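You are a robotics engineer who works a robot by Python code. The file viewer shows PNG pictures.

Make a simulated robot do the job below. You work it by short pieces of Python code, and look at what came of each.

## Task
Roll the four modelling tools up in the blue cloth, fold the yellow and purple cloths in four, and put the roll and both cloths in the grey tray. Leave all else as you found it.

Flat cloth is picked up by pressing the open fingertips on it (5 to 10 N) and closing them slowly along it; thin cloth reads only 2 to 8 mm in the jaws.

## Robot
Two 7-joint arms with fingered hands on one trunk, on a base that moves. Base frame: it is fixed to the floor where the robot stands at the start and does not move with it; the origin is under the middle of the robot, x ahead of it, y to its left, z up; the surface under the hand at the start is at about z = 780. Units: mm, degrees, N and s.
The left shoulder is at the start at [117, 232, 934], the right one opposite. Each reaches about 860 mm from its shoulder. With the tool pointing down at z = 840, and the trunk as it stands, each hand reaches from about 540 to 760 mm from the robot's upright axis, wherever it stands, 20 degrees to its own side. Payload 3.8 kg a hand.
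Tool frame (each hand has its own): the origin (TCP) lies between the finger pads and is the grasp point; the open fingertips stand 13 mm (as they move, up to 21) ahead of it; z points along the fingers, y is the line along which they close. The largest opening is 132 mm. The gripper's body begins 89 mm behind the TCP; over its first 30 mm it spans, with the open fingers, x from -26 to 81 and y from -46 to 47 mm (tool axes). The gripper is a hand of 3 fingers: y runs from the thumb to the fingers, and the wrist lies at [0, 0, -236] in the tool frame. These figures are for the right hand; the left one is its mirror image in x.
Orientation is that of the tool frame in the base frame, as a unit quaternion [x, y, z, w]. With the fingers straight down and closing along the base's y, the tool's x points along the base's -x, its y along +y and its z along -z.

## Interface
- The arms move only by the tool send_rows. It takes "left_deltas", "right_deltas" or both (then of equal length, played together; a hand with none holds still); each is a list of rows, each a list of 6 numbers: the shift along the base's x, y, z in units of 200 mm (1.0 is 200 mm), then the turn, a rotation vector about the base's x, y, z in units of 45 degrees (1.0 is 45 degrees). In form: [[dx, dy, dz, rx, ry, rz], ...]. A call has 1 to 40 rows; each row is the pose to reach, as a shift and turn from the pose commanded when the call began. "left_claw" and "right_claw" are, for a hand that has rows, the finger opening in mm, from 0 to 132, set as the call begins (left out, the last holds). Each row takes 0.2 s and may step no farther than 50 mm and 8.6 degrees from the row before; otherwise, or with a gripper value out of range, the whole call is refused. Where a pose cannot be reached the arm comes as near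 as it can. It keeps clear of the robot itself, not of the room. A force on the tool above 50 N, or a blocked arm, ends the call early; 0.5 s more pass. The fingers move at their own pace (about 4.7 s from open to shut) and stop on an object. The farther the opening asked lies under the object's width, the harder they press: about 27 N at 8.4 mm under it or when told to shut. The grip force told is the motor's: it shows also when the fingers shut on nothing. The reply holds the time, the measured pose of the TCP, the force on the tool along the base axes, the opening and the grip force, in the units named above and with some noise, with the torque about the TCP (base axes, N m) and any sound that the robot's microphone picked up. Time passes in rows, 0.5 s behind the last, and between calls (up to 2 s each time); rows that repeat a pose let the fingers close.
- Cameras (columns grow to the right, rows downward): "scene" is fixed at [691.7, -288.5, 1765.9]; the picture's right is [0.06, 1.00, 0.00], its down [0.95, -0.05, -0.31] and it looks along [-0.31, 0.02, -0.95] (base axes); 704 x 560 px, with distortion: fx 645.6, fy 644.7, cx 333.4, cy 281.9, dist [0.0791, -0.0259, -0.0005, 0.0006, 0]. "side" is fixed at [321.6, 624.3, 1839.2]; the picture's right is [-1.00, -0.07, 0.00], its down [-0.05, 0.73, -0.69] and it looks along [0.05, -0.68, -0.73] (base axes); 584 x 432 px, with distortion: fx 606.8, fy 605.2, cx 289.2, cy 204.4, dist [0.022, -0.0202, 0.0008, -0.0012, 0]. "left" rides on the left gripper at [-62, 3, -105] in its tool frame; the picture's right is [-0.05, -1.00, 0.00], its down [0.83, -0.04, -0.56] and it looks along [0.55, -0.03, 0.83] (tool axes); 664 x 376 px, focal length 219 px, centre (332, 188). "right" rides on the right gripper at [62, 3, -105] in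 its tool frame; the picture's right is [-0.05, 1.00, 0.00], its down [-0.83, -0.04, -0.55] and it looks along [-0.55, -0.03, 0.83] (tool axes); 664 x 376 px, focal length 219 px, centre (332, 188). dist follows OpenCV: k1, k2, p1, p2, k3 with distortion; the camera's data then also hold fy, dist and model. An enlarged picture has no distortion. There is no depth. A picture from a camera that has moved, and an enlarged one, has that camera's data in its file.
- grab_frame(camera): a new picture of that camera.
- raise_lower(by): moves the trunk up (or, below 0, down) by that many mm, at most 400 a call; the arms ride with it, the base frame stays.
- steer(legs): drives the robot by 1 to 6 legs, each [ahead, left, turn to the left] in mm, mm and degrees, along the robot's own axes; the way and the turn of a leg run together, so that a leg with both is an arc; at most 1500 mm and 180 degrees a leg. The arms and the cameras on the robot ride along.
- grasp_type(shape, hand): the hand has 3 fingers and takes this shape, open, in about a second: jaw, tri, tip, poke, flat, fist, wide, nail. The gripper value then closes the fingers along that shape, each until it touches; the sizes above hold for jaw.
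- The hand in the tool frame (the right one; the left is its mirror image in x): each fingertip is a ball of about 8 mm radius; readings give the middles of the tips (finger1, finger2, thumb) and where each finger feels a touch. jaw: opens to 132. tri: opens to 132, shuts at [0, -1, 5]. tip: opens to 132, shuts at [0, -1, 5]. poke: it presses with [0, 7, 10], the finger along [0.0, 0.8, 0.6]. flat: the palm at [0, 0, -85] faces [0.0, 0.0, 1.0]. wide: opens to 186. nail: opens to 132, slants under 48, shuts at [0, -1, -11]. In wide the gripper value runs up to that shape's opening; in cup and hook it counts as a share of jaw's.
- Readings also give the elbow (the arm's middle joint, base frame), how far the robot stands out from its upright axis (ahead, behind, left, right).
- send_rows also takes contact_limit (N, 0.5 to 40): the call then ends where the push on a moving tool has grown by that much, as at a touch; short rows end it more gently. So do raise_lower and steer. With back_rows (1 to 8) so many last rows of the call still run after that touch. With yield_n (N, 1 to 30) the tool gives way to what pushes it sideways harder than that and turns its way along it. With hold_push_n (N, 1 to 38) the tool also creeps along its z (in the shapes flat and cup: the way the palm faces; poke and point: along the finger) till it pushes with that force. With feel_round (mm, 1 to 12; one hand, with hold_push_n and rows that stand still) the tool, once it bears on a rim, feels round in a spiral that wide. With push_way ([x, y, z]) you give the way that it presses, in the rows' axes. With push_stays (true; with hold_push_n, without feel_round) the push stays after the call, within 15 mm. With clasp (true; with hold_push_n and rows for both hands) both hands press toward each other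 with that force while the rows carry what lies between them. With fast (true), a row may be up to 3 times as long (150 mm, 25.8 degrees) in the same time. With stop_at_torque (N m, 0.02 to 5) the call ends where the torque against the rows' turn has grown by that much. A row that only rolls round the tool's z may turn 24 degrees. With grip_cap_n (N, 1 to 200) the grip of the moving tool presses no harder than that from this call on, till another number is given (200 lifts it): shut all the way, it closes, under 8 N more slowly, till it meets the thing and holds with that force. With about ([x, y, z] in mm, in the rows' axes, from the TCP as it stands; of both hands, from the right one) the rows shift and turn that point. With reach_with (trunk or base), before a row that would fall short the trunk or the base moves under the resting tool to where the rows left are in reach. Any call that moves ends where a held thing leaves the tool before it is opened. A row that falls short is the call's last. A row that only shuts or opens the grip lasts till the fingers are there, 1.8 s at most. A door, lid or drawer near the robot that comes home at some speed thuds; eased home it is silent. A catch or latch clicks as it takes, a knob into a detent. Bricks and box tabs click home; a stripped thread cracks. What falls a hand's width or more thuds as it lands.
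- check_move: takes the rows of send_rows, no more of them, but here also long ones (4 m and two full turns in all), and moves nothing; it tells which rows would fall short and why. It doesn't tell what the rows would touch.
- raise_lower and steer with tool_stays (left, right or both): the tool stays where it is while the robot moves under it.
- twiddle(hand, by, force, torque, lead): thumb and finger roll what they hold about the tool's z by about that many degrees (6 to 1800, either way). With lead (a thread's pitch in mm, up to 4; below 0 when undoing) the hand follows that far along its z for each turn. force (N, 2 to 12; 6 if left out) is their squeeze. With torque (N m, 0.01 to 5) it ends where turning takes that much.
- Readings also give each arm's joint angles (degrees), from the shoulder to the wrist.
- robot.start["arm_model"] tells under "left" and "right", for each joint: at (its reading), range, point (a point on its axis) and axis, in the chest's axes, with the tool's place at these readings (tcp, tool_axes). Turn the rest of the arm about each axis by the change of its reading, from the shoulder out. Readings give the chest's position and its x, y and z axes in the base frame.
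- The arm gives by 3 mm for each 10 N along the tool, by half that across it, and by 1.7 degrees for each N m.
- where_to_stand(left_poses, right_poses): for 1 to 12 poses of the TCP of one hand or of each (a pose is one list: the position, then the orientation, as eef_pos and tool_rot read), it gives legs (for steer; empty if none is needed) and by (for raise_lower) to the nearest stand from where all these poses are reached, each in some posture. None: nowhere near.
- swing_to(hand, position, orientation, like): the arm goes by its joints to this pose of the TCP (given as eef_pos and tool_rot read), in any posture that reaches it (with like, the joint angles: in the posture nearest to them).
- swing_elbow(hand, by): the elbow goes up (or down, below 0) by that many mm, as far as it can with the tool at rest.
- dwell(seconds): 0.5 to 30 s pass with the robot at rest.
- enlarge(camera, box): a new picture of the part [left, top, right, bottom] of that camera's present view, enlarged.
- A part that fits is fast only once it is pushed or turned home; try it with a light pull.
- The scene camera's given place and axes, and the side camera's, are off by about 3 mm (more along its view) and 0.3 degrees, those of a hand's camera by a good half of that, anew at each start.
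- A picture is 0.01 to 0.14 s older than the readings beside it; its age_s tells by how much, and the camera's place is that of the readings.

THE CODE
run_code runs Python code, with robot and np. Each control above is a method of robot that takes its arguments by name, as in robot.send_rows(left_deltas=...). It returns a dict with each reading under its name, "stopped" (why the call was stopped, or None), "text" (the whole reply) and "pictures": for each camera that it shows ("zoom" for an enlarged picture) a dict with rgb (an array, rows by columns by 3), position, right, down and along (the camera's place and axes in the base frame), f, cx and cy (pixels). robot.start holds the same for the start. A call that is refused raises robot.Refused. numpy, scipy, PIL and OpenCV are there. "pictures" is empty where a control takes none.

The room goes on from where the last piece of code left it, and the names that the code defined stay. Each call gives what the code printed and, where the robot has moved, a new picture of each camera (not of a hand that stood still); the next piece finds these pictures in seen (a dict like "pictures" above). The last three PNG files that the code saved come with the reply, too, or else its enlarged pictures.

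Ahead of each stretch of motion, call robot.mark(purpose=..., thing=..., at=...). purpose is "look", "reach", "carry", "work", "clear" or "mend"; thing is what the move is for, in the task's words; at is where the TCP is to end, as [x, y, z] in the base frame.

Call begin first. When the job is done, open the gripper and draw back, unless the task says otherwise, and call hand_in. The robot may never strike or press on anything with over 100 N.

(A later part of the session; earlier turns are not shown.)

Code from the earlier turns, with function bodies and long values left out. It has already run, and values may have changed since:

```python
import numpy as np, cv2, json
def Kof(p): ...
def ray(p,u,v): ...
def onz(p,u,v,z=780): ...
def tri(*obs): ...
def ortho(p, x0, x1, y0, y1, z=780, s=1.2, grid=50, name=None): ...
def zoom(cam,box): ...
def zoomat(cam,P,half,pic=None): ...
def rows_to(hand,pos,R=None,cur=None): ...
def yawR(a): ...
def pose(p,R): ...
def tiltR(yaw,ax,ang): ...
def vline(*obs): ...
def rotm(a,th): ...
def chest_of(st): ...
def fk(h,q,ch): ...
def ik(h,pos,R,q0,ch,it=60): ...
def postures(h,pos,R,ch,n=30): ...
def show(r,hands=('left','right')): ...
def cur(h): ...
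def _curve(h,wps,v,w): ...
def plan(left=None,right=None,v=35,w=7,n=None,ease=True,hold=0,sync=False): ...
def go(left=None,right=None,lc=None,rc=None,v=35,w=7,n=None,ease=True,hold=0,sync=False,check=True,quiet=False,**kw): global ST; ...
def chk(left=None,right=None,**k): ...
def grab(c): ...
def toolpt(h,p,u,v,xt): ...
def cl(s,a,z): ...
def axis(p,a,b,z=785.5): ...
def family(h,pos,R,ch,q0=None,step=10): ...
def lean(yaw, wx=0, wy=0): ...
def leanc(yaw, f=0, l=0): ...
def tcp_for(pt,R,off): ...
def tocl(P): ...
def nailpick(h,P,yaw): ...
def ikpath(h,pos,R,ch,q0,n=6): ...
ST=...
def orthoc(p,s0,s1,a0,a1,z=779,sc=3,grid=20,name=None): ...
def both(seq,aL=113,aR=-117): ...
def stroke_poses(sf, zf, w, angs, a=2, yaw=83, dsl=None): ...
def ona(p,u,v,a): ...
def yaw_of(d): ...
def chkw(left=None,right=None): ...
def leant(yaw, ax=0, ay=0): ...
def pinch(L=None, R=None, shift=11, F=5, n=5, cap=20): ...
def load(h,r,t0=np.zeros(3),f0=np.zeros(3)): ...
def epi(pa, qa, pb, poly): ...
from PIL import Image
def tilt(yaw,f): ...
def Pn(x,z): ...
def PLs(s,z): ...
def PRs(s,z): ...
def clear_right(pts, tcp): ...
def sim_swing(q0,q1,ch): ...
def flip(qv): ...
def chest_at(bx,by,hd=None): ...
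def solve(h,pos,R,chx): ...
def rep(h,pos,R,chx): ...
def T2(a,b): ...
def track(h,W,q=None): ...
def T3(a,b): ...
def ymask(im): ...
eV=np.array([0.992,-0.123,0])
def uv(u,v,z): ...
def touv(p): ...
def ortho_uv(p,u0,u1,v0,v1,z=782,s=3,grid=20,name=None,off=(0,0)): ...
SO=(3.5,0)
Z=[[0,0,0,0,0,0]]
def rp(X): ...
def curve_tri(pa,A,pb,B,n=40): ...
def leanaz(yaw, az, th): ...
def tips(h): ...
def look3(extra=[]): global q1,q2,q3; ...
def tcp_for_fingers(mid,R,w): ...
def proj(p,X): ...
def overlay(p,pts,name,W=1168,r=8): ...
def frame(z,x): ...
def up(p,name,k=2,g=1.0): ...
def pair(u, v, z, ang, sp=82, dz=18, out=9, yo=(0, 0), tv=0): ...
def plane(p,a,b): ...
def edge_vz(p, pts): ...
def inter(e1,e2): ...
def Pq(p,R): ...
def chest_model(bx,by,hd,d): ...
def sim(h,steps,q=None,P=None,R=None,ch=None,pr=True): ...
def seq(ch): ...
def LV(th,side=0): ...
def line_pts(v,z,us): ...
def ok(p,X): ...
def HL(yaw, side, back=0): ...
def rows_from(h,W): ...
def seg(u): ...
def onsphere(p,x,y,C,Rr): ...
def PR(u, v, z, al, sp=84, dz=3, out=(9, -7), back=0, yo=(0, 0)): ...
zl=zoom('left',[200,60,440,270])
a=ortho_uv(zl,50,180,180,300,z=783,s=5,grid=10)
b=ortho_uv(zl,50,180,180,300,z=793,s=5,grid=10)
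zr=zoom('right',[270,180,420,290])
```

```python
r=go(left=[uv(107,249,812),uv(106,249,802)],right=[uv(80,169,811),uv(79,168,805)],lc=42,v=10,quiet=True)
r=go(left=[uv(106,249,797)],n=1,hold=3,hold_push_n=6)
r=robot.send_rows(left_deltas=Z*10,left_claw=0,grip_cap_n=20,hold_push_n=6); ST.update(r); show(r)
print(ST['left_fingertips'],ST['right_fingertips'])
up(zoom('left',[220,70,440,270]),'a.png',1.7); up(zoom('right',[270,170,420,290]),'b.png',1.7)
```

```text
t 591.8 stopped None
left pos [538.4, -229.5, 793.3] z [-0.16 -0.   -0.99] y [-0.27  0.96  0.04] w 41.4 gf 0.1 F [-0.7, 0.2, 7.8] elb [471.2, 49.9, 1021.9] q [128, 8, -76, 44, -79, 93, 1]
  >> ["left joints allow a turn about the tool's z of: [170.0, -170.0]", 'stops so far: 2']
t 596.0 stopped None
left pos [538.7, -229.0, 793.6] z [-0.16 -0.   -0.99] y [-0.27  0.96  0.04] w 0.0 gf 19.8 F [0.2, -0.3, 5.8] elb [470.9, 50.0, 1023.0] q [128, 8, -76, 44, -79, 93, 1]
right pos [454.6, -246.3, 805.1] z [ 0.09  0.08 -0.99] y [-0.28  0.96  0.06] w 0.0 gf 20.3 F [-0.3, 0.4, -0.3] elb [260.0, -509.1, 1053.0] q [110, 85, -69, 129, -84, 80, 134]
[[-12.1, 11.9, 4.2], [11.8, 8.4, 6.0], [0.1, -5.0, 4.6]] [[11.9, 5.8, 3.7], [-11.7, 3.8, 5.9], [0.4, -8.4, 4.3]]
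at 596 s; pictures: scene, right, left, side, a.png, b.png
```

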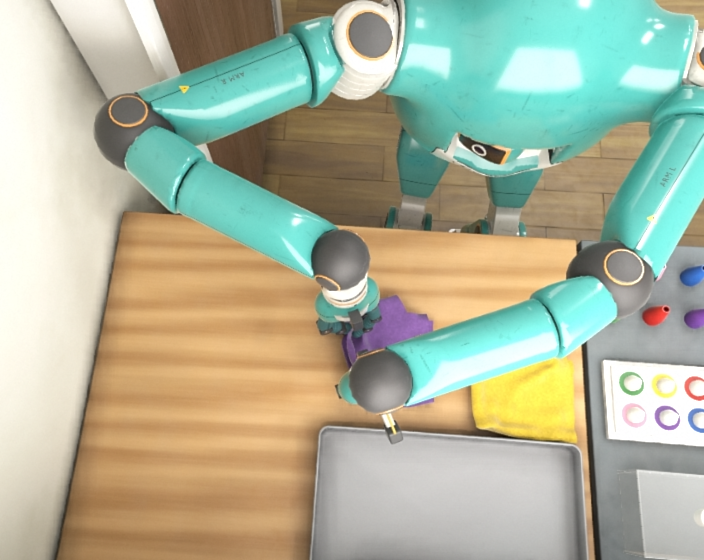

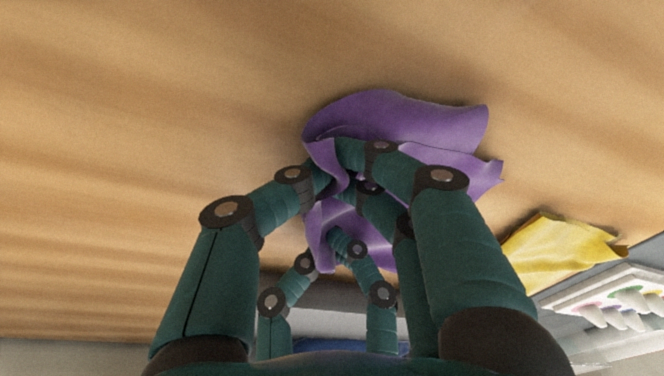

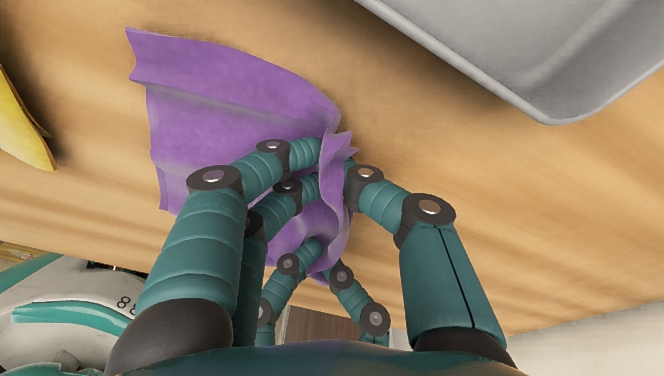

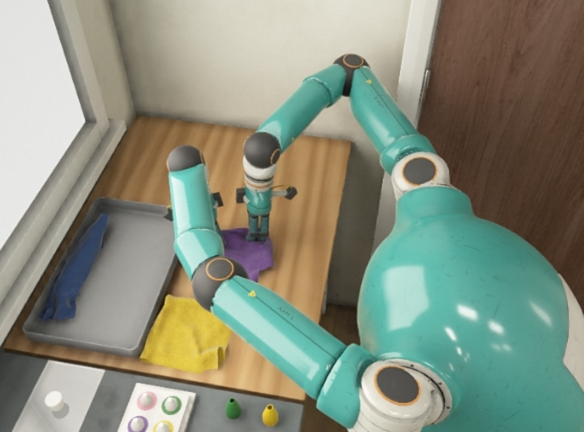

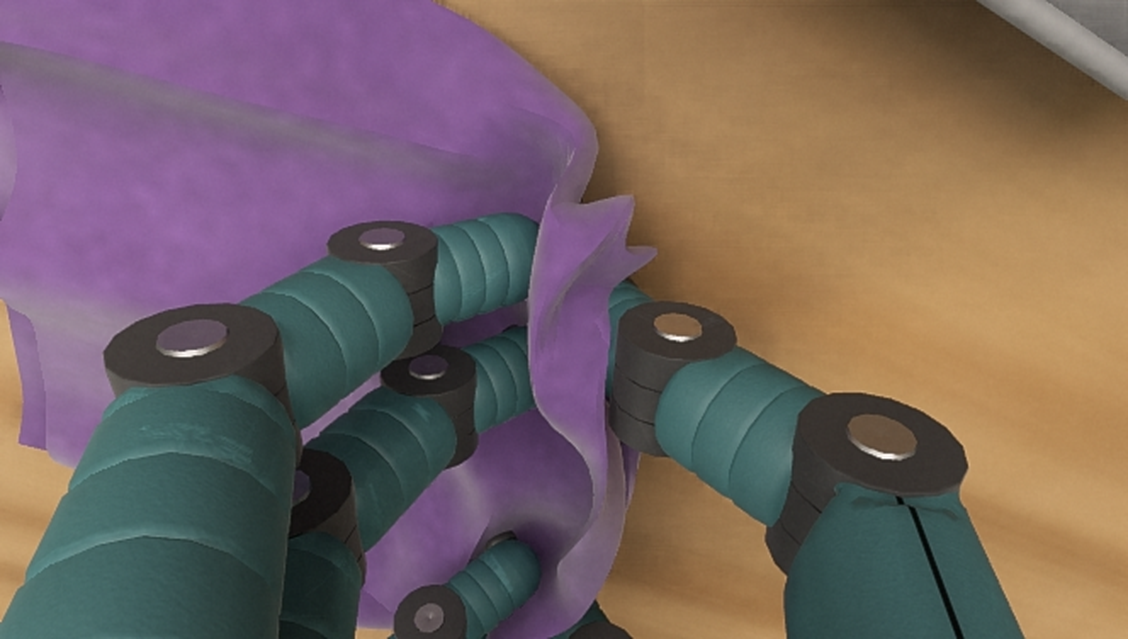

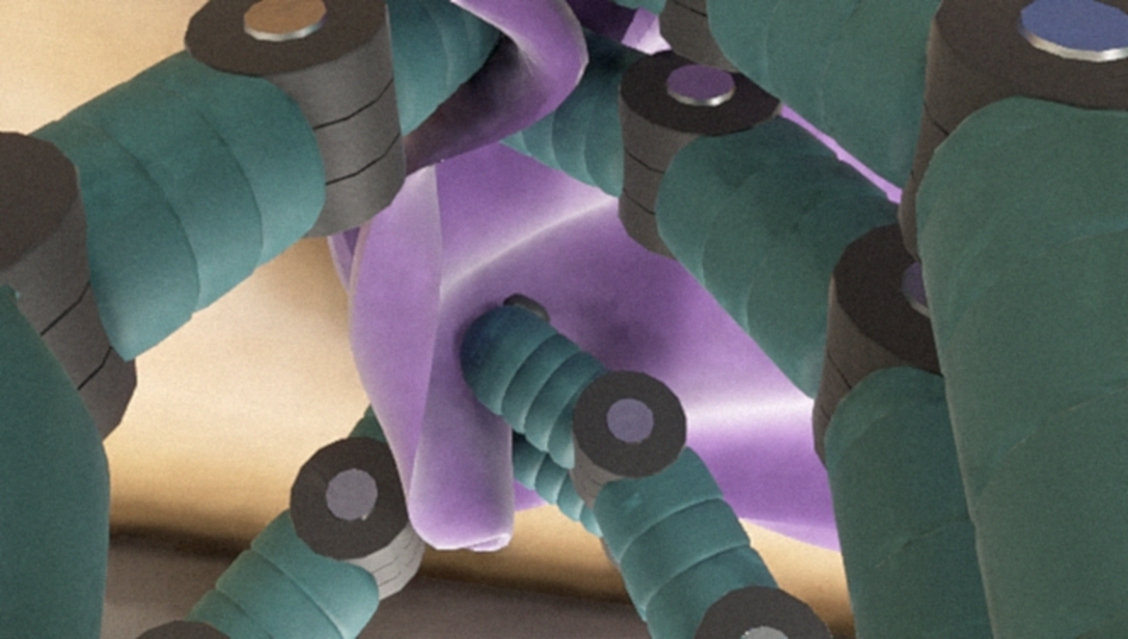

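```python
T=[PR(99,207,836,-71,sp=83,dz=13,out=(9,-7),back=-2,yo=(4,4)),PR(118,207,886,-64,sp=82,dz=11,out=(9,-7),back=0,yo=(2,2)),PR(138,228,930,-38,sp=82,dz=10,out=(9,-7),back=4),PR(150,272,944,0,sp=82,dz=10,out=(10,-7),back=10)]
track('left',[p[0] for p in T]); track('right',[p[1] for p in T])
robot.mark(purpose='carry',thing='purple cloth',at=[float(x) for x in uv(110,435,815)])
r=go(left=[p[0] for p in T],right=[p[1] for p in T],v=16,w=6,sync=True,hold=3)
print(ST['left_fingertips'],ST['right_fingertips'])
zl=zoom('left',[220,20,430,220]); up(zl,'a.png',1.7); zr=zoom('right',[240,20,460,220]); up(zr,'b.png',1.7); zd=zoom('side',[150,190,270,300]); up(zd,'c.png',1.7)
```

```text
l [ 537. -223.  823.] err 0.0 [130, 11, -75, 48, -77, 95, 3] elb [ 478.   62. 1039.] 
l [ 538. -199.  875.] err 0.0 [132, 19, -72, 60, -75, 96, 13] elb [ 496.  100. 1066.] 
l [ 551. -166.  920.] err 0.0 [134, 31, -71, 74, -75, 92, 41] elb [ 512.  159. 1092.] 
l [ 572. -148.  934.] err 0.0 [137, 37, -75, 85, -81, 86, 83] elb [ 511.  192. 1117.] 
r [ 456. -240.  836.] err 0.1 [114, 84, -67, 130, -81, 84, 136] elb [ 264. -504. 1065.] clr 82
r [ 460. -226.  886.] err 0.0 [120, 81, -65, 127, -76, 90, 133] elb [ 281. -491. 1082.] clr 98
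r [ 493. -224.  930.] err 0.0 [124, 76, -62, 117, -75, 96, 106] elb [ 301. -475. 1092.] clr 117
r [ 562. -229.  944.] err 0.0 [122, 71, -60, 103, -79, 96, 59] elb [ 324. -460. 1082.] clr 137
t 600.6 stopped None
left pos [571.8, -148.6, 931.1] z [ 0.15 -0.19 -0.97] y [-0.98  0.11 -0.17] w 0.0 gf 20.1 F [-0.5, -0.3, -0.3] elb [512.0, 190.1, 1113.1] q [137, 37, -74, 85, -82, 87, 83]
right pos [562.9, -229.3, 944.0] z [ 0.19  0.1  -0.98] y [-0.98  0.13 -0.17] w 0.0 gf 20.3 F [-0.2, 0.7, -0.8] elb [323.9, -460.1, 1083.1] q [123, 71, -61, 103, -79, 95, 58]
  >> ["left joints allow a turn about the tool's z of: [250.0, -90.0]", "right joints allow a turn about the tool's z of: [110.0, -230.0]", 'stops so far: 2']
[[-12.1, 10.9, 4.1], [11.8, 7.9, 5.2], [0.5, -3.4, 4.3]] [[11.9, 5.8, 3.7], [-11.7, 3.8, 5.9], [0.4, -8.4, 4.3]]
at 601 s; pictures: scene, right, left, side, a.png, b.png, c.png
```

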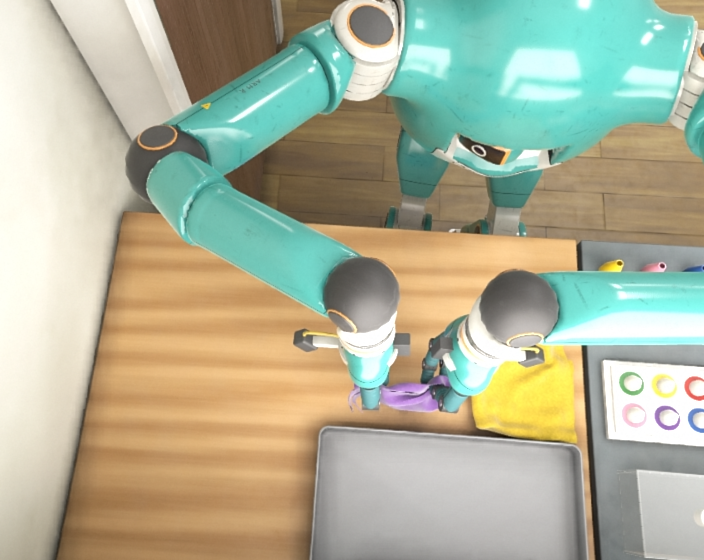

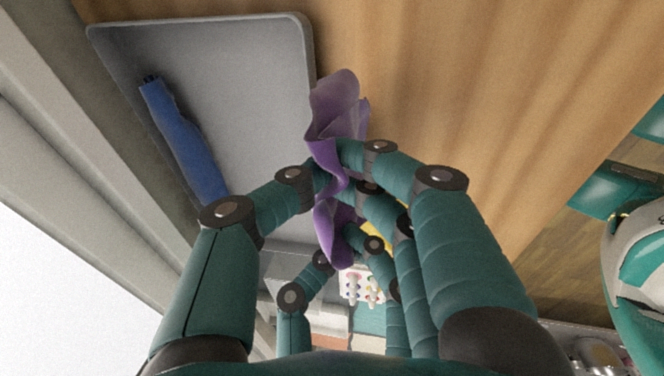

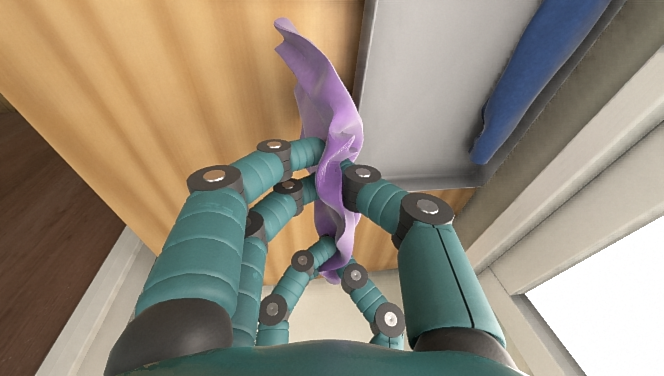

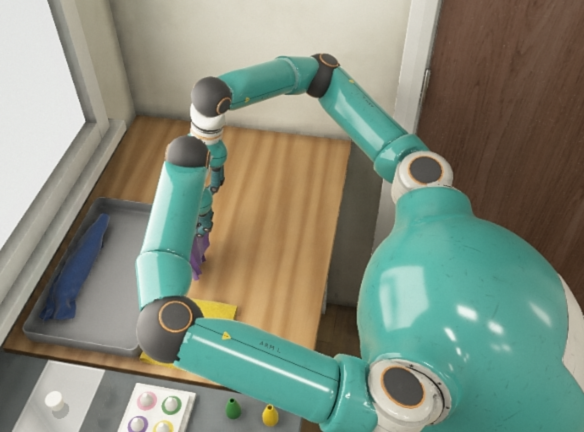

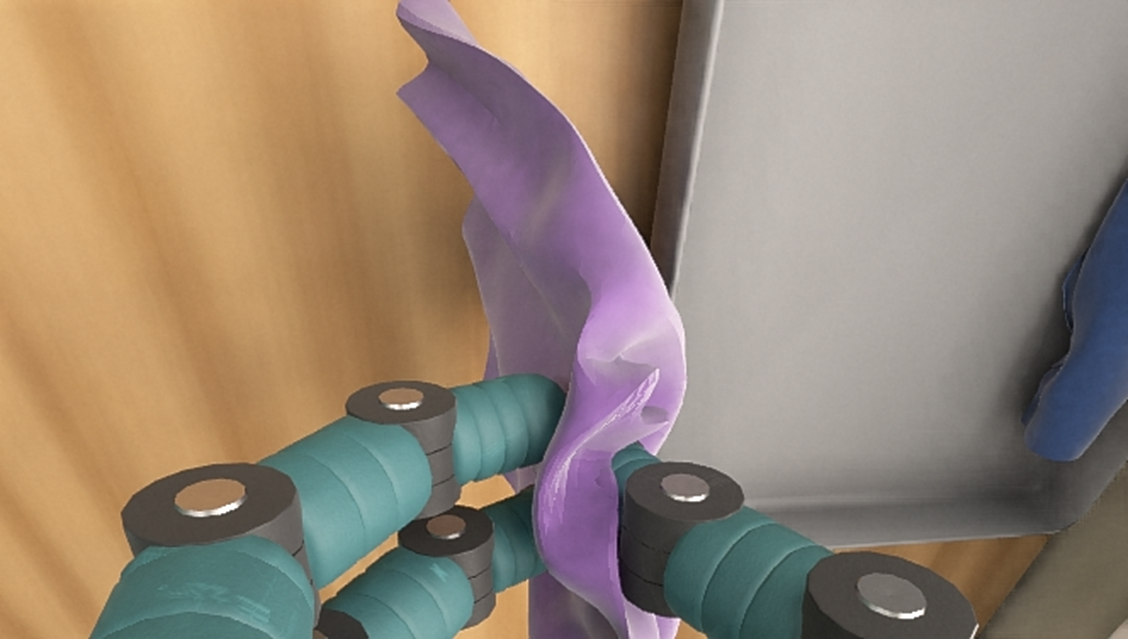

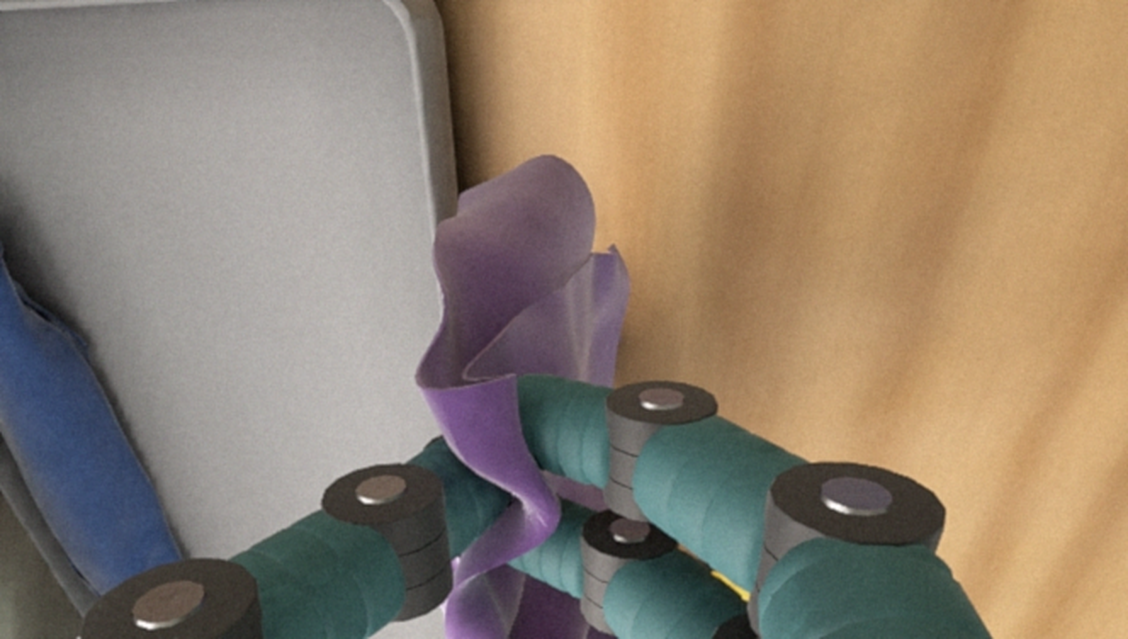

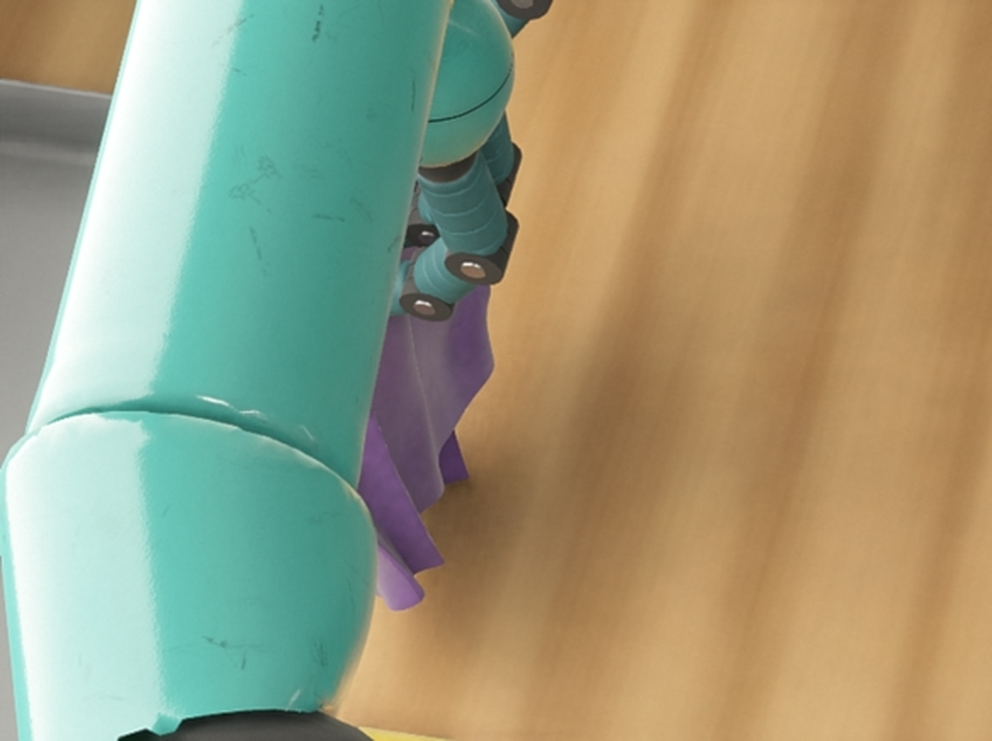

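```python
zs=zoom('scene',[335,365,465,430]); up(zs,'a.png',1.7)
zr2=zoom('right',[295,55,385,165]); up(zr2,'b.png',1.9)
zl2=zoom('left',[260,5,380,175]); up(zl2,'c.png',1.9)
k=1.7
print('fold2 end',rp(tri((zl,400/k,95/k),(zd,444/k,563/k))))
print('outer top corner?',rp(tri((zr,613/k,247/k),(zd,468/k,478/k))))
```

```text
fold2 end ([230.0, 241.0], np.float64(845.5), [0.2, 0.2])
outer top corner? ([131.0, 268.0], np.float64(754.8), [4.9, 4.9])
at 601 s; pictures: a.png, b.png, c.png
```

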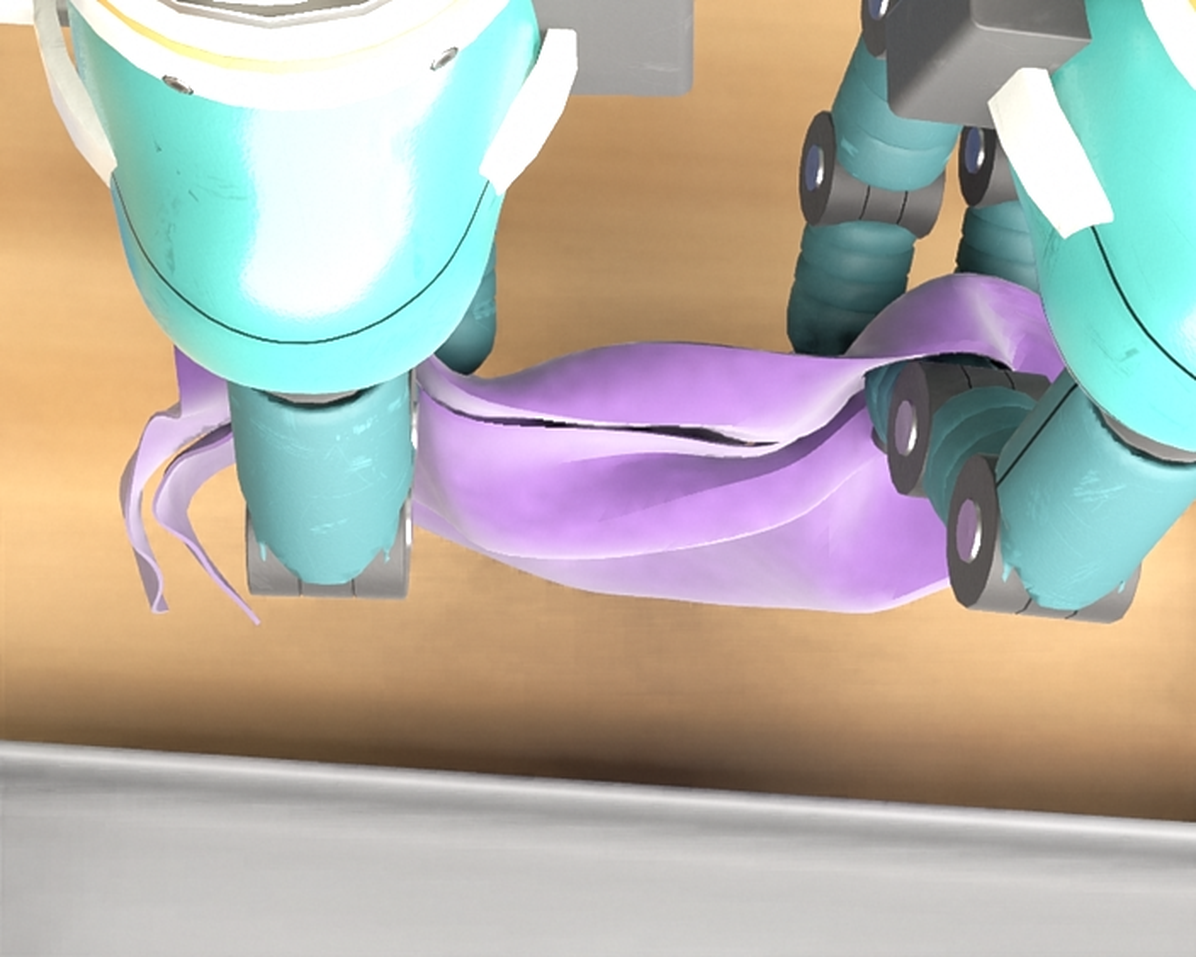

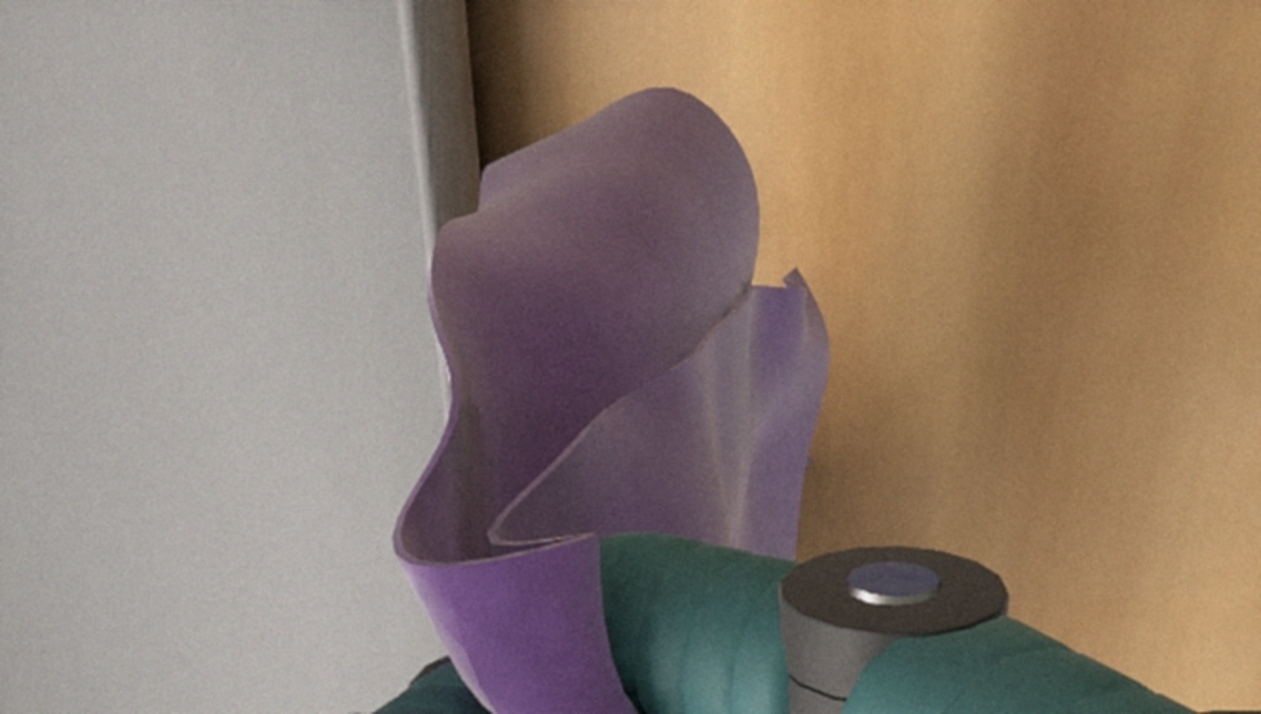

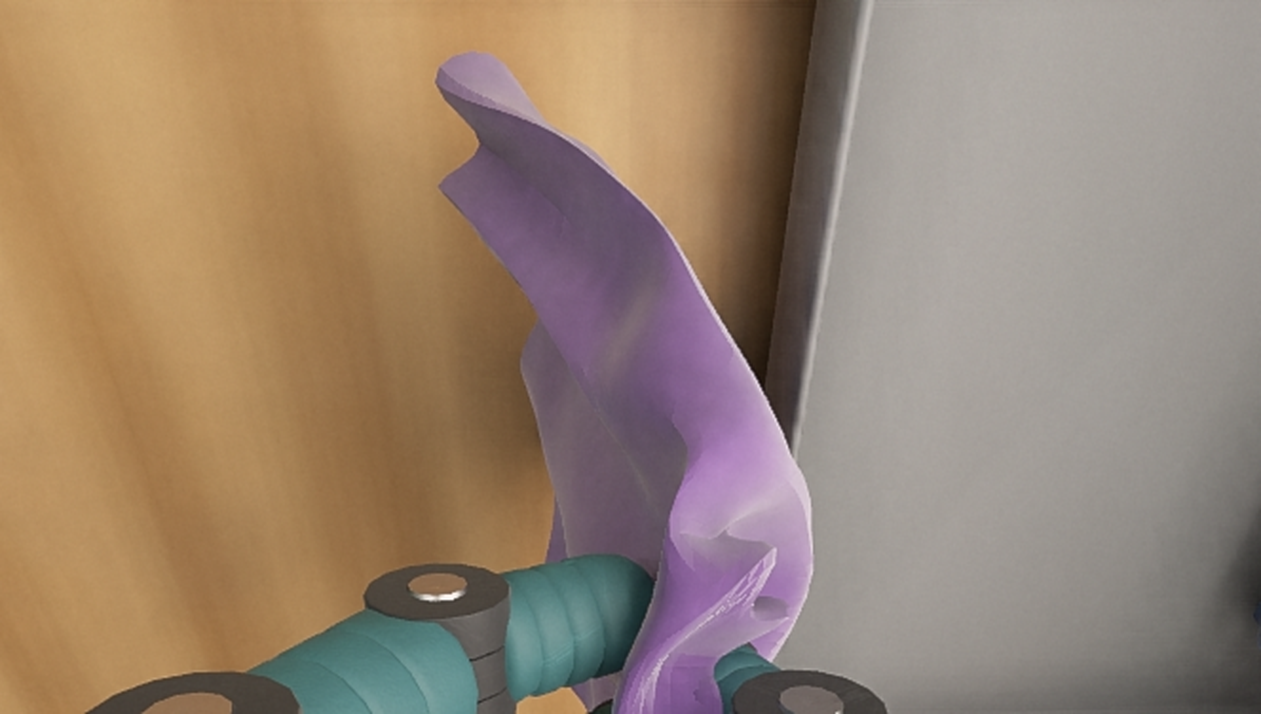

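```python
k=1.9
for nm,a in(('A',(487,168)),('B',(440,228)),('C',(660,88))):
    for nb,b in(('hook1 tip',(160,608)),('hook2 tip',(258,622)),('hook1 bend',(125,490))):
        print(nm,nb,rp(tri((zr2,a[0]/k,a[1]/k),(zs,b[0]/1.7,b[1]/1.7))))
for z_ in(800,815,830,845): print(z_,'A',touv(onz(zr2,487/k,168/k,z_)).round(0),'outer',touv(onz(zr2,796/k,270/k,z_)).round(0),touv(onz(zr2,805/k,290/k,z_)).round(0),'side',touv(onz(zd,468/1.7,478/1.7,z_)).round(0),touv(onz(zd,494/1.7,368/1.7,z_)).round(0),touv(onz(zd,400/1.7,608/1.7,z_)).round(0),'Lcam',touv(onz(zl2,470/k,55/k,z_)).round(0))
zd2=zoom('side',[180,222,230,288]); up(zd2,'a.png',1.9)
print([ (touv(cur(h)[0]).round(0),cur(h)[0][2]) for h in('left','right')])
```

```text
A hook1 tip ([85.0, 299.0], np.float64(845.9), [0.1, 0.1])
A hook2 tip ([96.0, 301.0], np.float64(825.5), [6.1, 6.1])
A hook1 bend ([77.0, 288.0], np.float64(885.7), [2.2, 2.2])
B hook1 tip ([86.0, 301.0], np.float64(866.5), [0.9, 0.9])
B hook2 tip ([96.0, 303.0], np.float64(848.1), [4.9, 4.9])
B hook1 bend ([77.0, 290.0], np.float64(901.2), [1.4, 1.4])
C hook1 tip ([90.0, 288.0], np.float64(771.9), [3.5, 3.5])
C hook2 tip ([102.0, 289.0], np.float64(736.5), [2.6, 2.6])
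C hook1 bend ([80.0, 279.0], np.float64(829.0), [0.6, 0.6])
800 A [ 97. 310.] outer [113. 261.] [117. 259.] side [165. 258.] [119. 263.] [218. 264.] Lcam [243. 248.]
815 A [ 93. 307.] outer [109. 260.] [112. 259.] side [176. 253.] [131. 258.] [228. 260.] Lcam [245. 248.]
830 A [ 90. 303.] outer [104. 260.] [106. 258.] side [187. 249.] [142. 253.] [239. 255.] Lcam [246. 248.]
845 A [ 86. 299.] outer [ 99. 259.] [101. 258.] side [198. 244.] [154. 248.] [249. 250.] Lcam [248. 248.]
[(array([190., 271.]), np.float64(931.1)), (array([109., 272.]), np.float64(944.0))]
at 601 s; pictures: a.png
```

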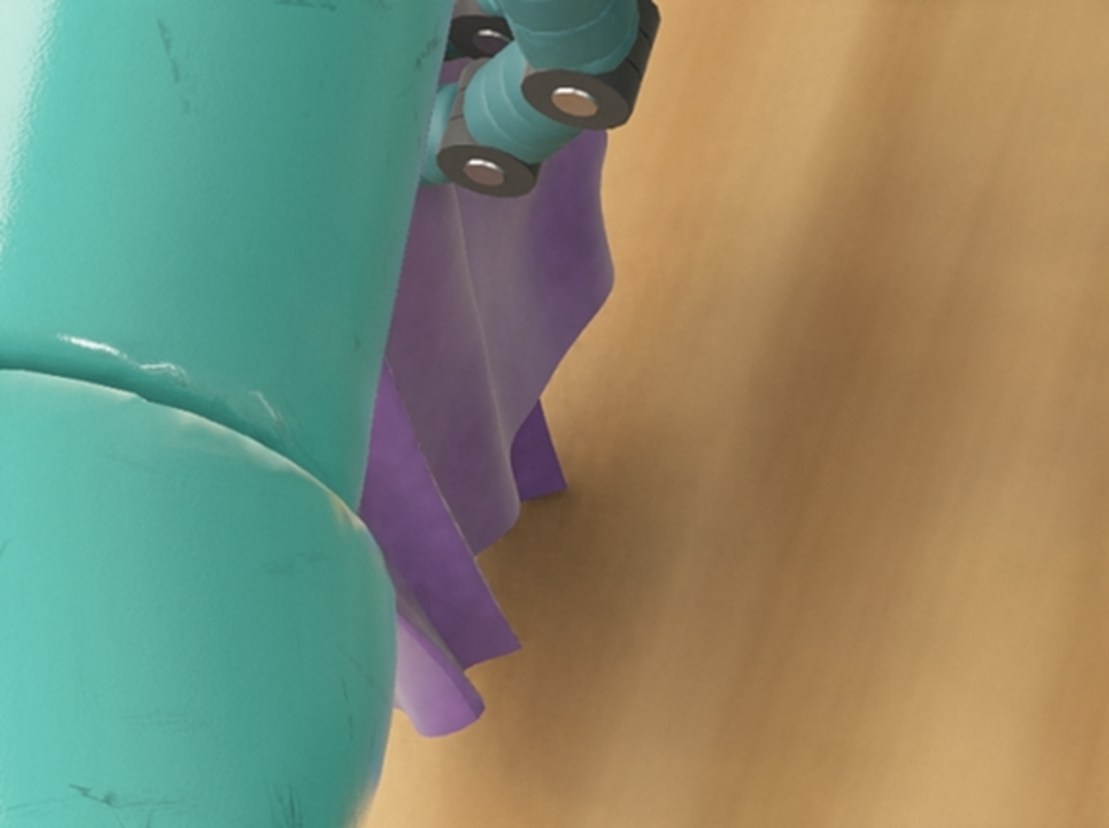

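```python
al=0; Me=np.array((122,238)); d_=np.array([0,1.]); M0=Me-134*d_
B=[PR(138,215,953,0,sp=81,dz=14,back=2),PR(124,135,953,0,sp=81,dz=16,back=-9),PR(*M0,944,0,sp=81,dz=17,back=-13)]
S=[PR(*(M0+s*d_),z,0,sp=81,dz=dz,back=b) for s,z,b,dz in((10,931,-13,17),(31,915,-12,17),(61,897,-10,16),(91,873,-7,14),(116,845,-4,11),(134,816,-1,7))]
track('left',[p[0] for p in B+S]); track('right',[p[1] for p in B+S])
robot.mark(purpose='mend',thing='purple cloth',at=[float(x) for x in S[-1][1][0]])
if chkw([p[0] for p in B+S],[p[1] for p in B+S]):
    r=go(left=[p[0] for p in B],right=[p[1] for p in B],v=22,sync=True,quiet=True)
    r=go(left=[p[0] for p in S],right=[p[1] for p in S],v=14,sync=True)
    up(zoom('left',[110,20,430,290]),'a.png',1.7); up(zoom('right',[250,0,570,270]),'b.png',1.7); up(zoom('side',[170,200,300,310]),'c.png',1.7)
```

```text
l [ 514. -153.  939.] err 0.0 [138, 35, -72, 87, -74, 90, 88] elb [ 509.  178. 1116.] 
l [ 433. -157.  937.] err 0.0 [137, 32, -68, 91, -65, 90, 96] elb [ 509.  166. 1109.] 
l [ 402. -156.  927.] err 0.1 [135, 32, -68, 95, -63, 88, 99] elb [ 511.  164. 1100.] 
l [ 412. -157.  914.] err 0.0 [134, 32, -69, 94, -64, 88, 98] elb [ 514.  165. 1091.] 
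l [ 433. -159.  898.] err 0.1 [132, 32, -70, 92, -67, 87, 95] elb [ 516.  166. 1083.] 
l [ 463. -163.  881.] err 0.1 [131, 31, -72, 88, -70, 87, 91] elb [ 518.  165. 1074.] 
l [ 492. -167.  859.] err 0.1 [130, 31, -74, 86, -74, 85, 87] elb [ 519.  164. 1065.] 
l [ 517. -170.  834.] err 0.1 [128, 30, -76, 84, -78, 83, 85] elb [ 520.  163. 1054.] 
l [ 535. -172.  809.] err 0.1 [127, 30, -78, 83, -82, 80, 84] elb [ 522.  162. 1044.] 
r [ 504. -234.  953.] err 0.1 [124, 76, -59, 108, -69, 100, 62] elb [ 306. -473. 1089.] clr 120
r [ 423. -238.  953.] err 0.0 [122, 81, -58, 115, -56, 104, 66] elb [ 277. -491. 1091.] clr 96
r [ 392. -236.  944.] err 0.0 [121, 84, -58, 120, -52, 103, 68] elb [ 265. -498. 1089.] clr 86
r [ 402. -237.  931.] err 0.0 [120, 83, -59, 119, -54, 102, 67] elb [ 269. -497. 1084.] clr 89
r [ 423. -240.  915.] err 0.1 [118, 81, -60, 116, -58, 101, 64] elb [ 278. -494. 1076.] clr 95
r [ 453. -243.  897.] err 0.1 [116, 79, -61, 113, -63, 99, 61] elb [ 289. -490. 1067.] clr 103
r [ 482. -247.  873.] err 0.1 [114, 77, -63, 110, -69, 96, 58] elb [ 297. -486. 1057.] clr 110
r [ 507. -250.  845.] err 0.1 [112, 76, -64, 108, -74, 92, 56] elb [ 303. -484. 1045.] clr 114
r [ 525. -252.  816.] err 0.1 [109, 75, -66, 108, -79, 88, 55] elb [ 306. -484. 1033.] clr 116
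every row is in reach
t 606.6 stopped None
left pos [535.4, -172.0, 808.6] z [-0.04 -0.15 -0.99] y [-0.99  0.12  0.02] w 0.0 gf 20.3 F [-0.4, -0.1, -0.3] elb [521.0, 162.3, 1044.9] q [127, 30, -79, 83, -82, 80, 84]
right pos [526.1, -252.1, 816.6] z [-0.    0.13 -0.99] y [-0.99  0.12  0.02] w 0.0 gf 20.1 F [-0.3, 0.5, -0.6] elb [305.9, -484.0, 1032.9] q [109, 75, -66, 108, -79, 88, 55]
  >> ["left joints allow a turn about the tool's z of: [250.0, -90.0]", "right joints allow a turn about the tool's z of: [120.0, -220.0]", 'stops so far: 2']
at 607 s; pictures: scene, right, left, side, a.png, b.png, c.png
```

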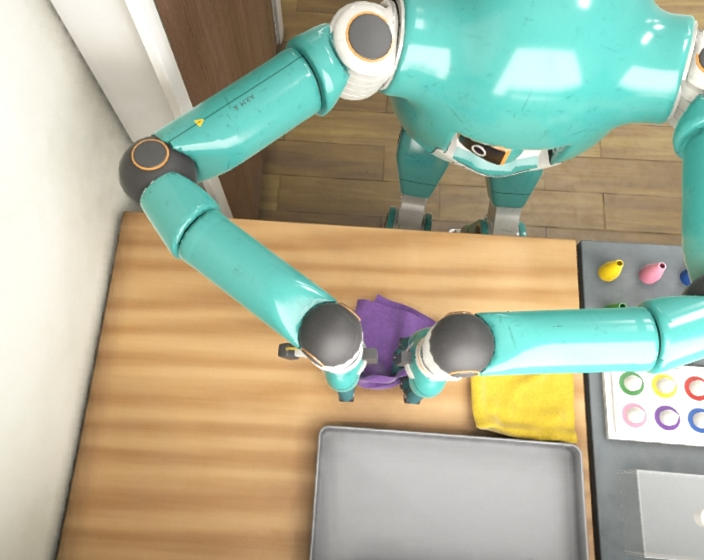

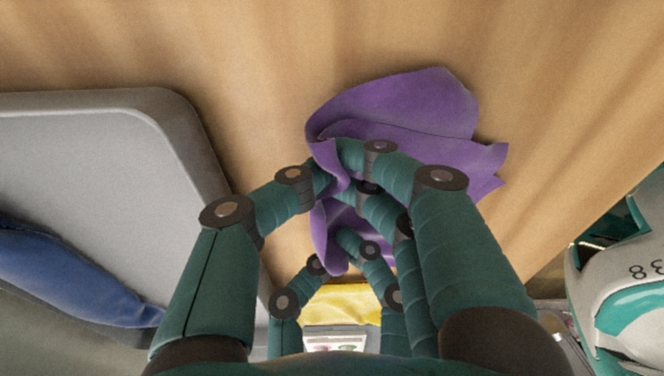

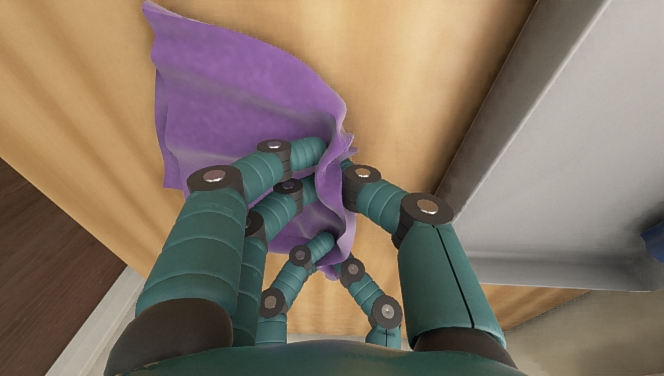

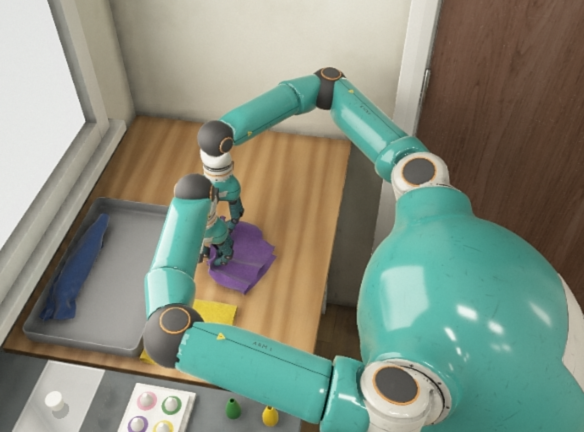

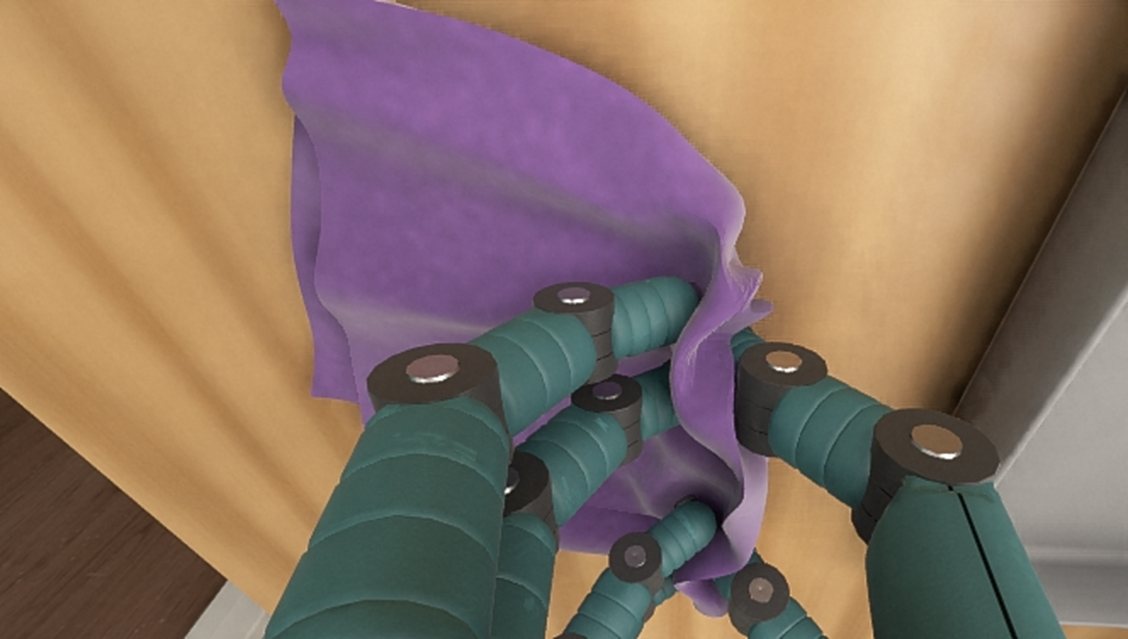

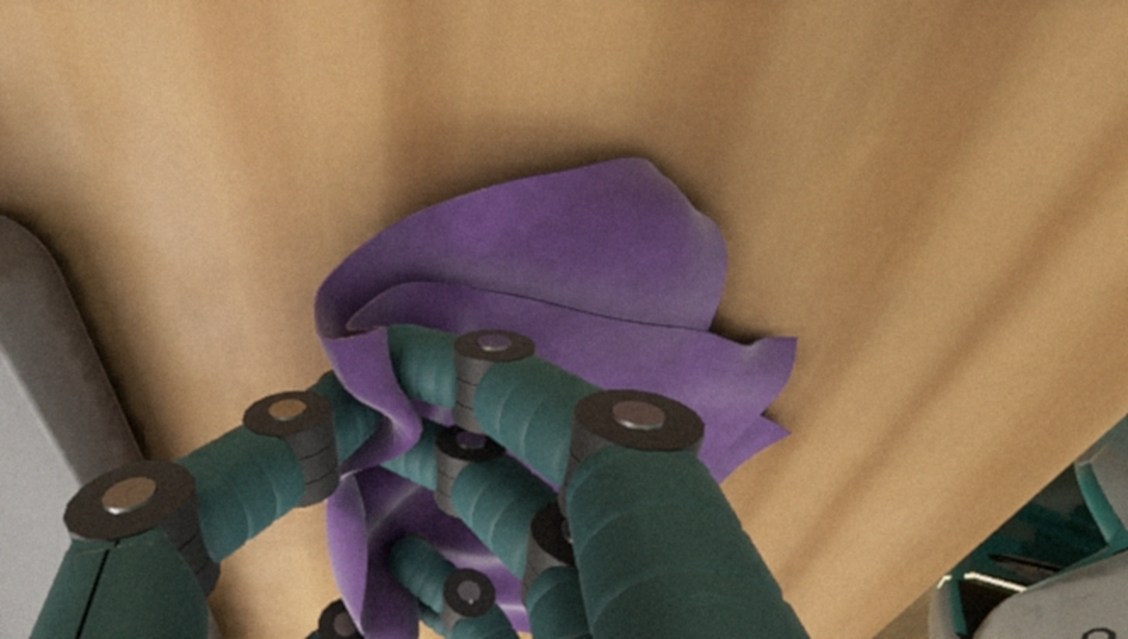

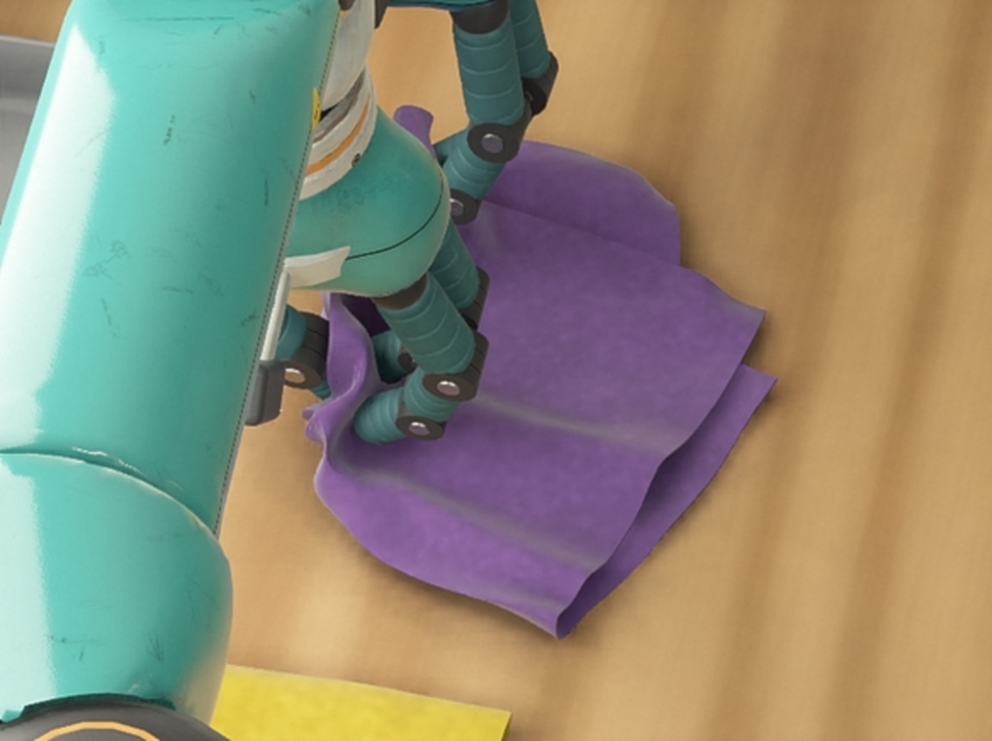

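```python
pl0,Rl=cur('left'); pr0,Rr=cur('right'); D=eV
WL=[(np.r_[(pl0+D*s)[:2],z],Rl) for s,z in((5,808),(17,809),(28,817),(36,838))]
WR=[(np.r_[(pr0+D*s)[:2],z],Rr) for s,z in((2,813),(12,813),(23,820),(31,841))]
robot.mark(purpose='clear',thing='purple cloth',at=[float(x) for x in WR[-1][0]])
r=go(left=WL,right=WR,lc=42,rc=42,v=7,sync=True,ease=False,quiet=True)
T=[PR(140,268,876,0,sp=96,back=0),PR(250,255,892,0,sp=100,back=0,out=(7,-6)),PR(325,250,880,0,sp=96,back=0,out=(7,-7))]
track('left',[p[0] for p in T]); track('right',[p[1] for p in T])
robot.mark(purpose='reach',thing='yellow cloth',at=[float(x) for x in uv(295,265,796)])
r=go(left=[p[0] for p in T],right=[p[1] for p in T],v=30,w=7.5,sync=True)
zs=zoom('scene',[300,270,480,420]); ortho_uv(zs,0,270,80,320,z=785,s=3.6,grid=20,name='a.png',off=SO)
zr=zoom('right',[230,60,480,260]); up(zr,'b.png',1.7); zl=zoom('left',[170,40,450,260]); up(zl,'c.png',1.7)
```

```text
l [ 568. -150.  873.] err 0.1 [131, 34, -75, 79, -78, 86, 79] elb [ 520.  179. 1076.] 
l [569. -38. 889.] err 0.0 [129, 52, -73, 97, -75, 89, 79] elb [ 520.  283. 1086.] 
l [573.  35. 877.] err 0.0 [125, 65, -73, 106, -75, 88, 75] elb [ 504.  352. 1080.] 
r [ 556. -246.  876.] err 0.1 [116, 70, -63, 99, -77, 95, 53] elb [ 329. -464. 1053.] clr 137
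r [ 557. -137.  892.] err 0.0 [123, 56, -65, 98, -77, 96, 68] elb [ 384. -400. 1063.] clr 189
r [561. -60. 880.] err 0.0 [125, 45, -67, 94, -80, 93, 74] elb [ 415. -345. 1058.] clr 219
t 610.9 stopped None
left pos [573.1, 34.9, 876.7] z [-0.02 -0.12 -0.99] y [-0.99  0.12  0.  ] w 43.2 gf 0.0 F [-0.3, -0.1, -0.3] elb [504.0, 353.1, 1080.9] q [125, 65, -73, 106, -74, 88, 74]
right pos [560.6, -60.2, 879.9] z [ 0.01  0.12 -0.99] y [-0.99  0.12  0.  ] w 42.8 gf 0.1 F [-0.4, 0.5, -0.4] elb [415.1, -346.2, 1058.8] q [124, 45, -67, 94, -80, 93, 74]
  >> ["left joints allow a turn about the tool's z of: [250.0, -100.0]", "right joints allow a turn about the tool's z of: [100.0, -240.0]", 'stops so far: 2']
at 611 s; pictures: scene, right, left, side, a.png, b.png, c.png
```

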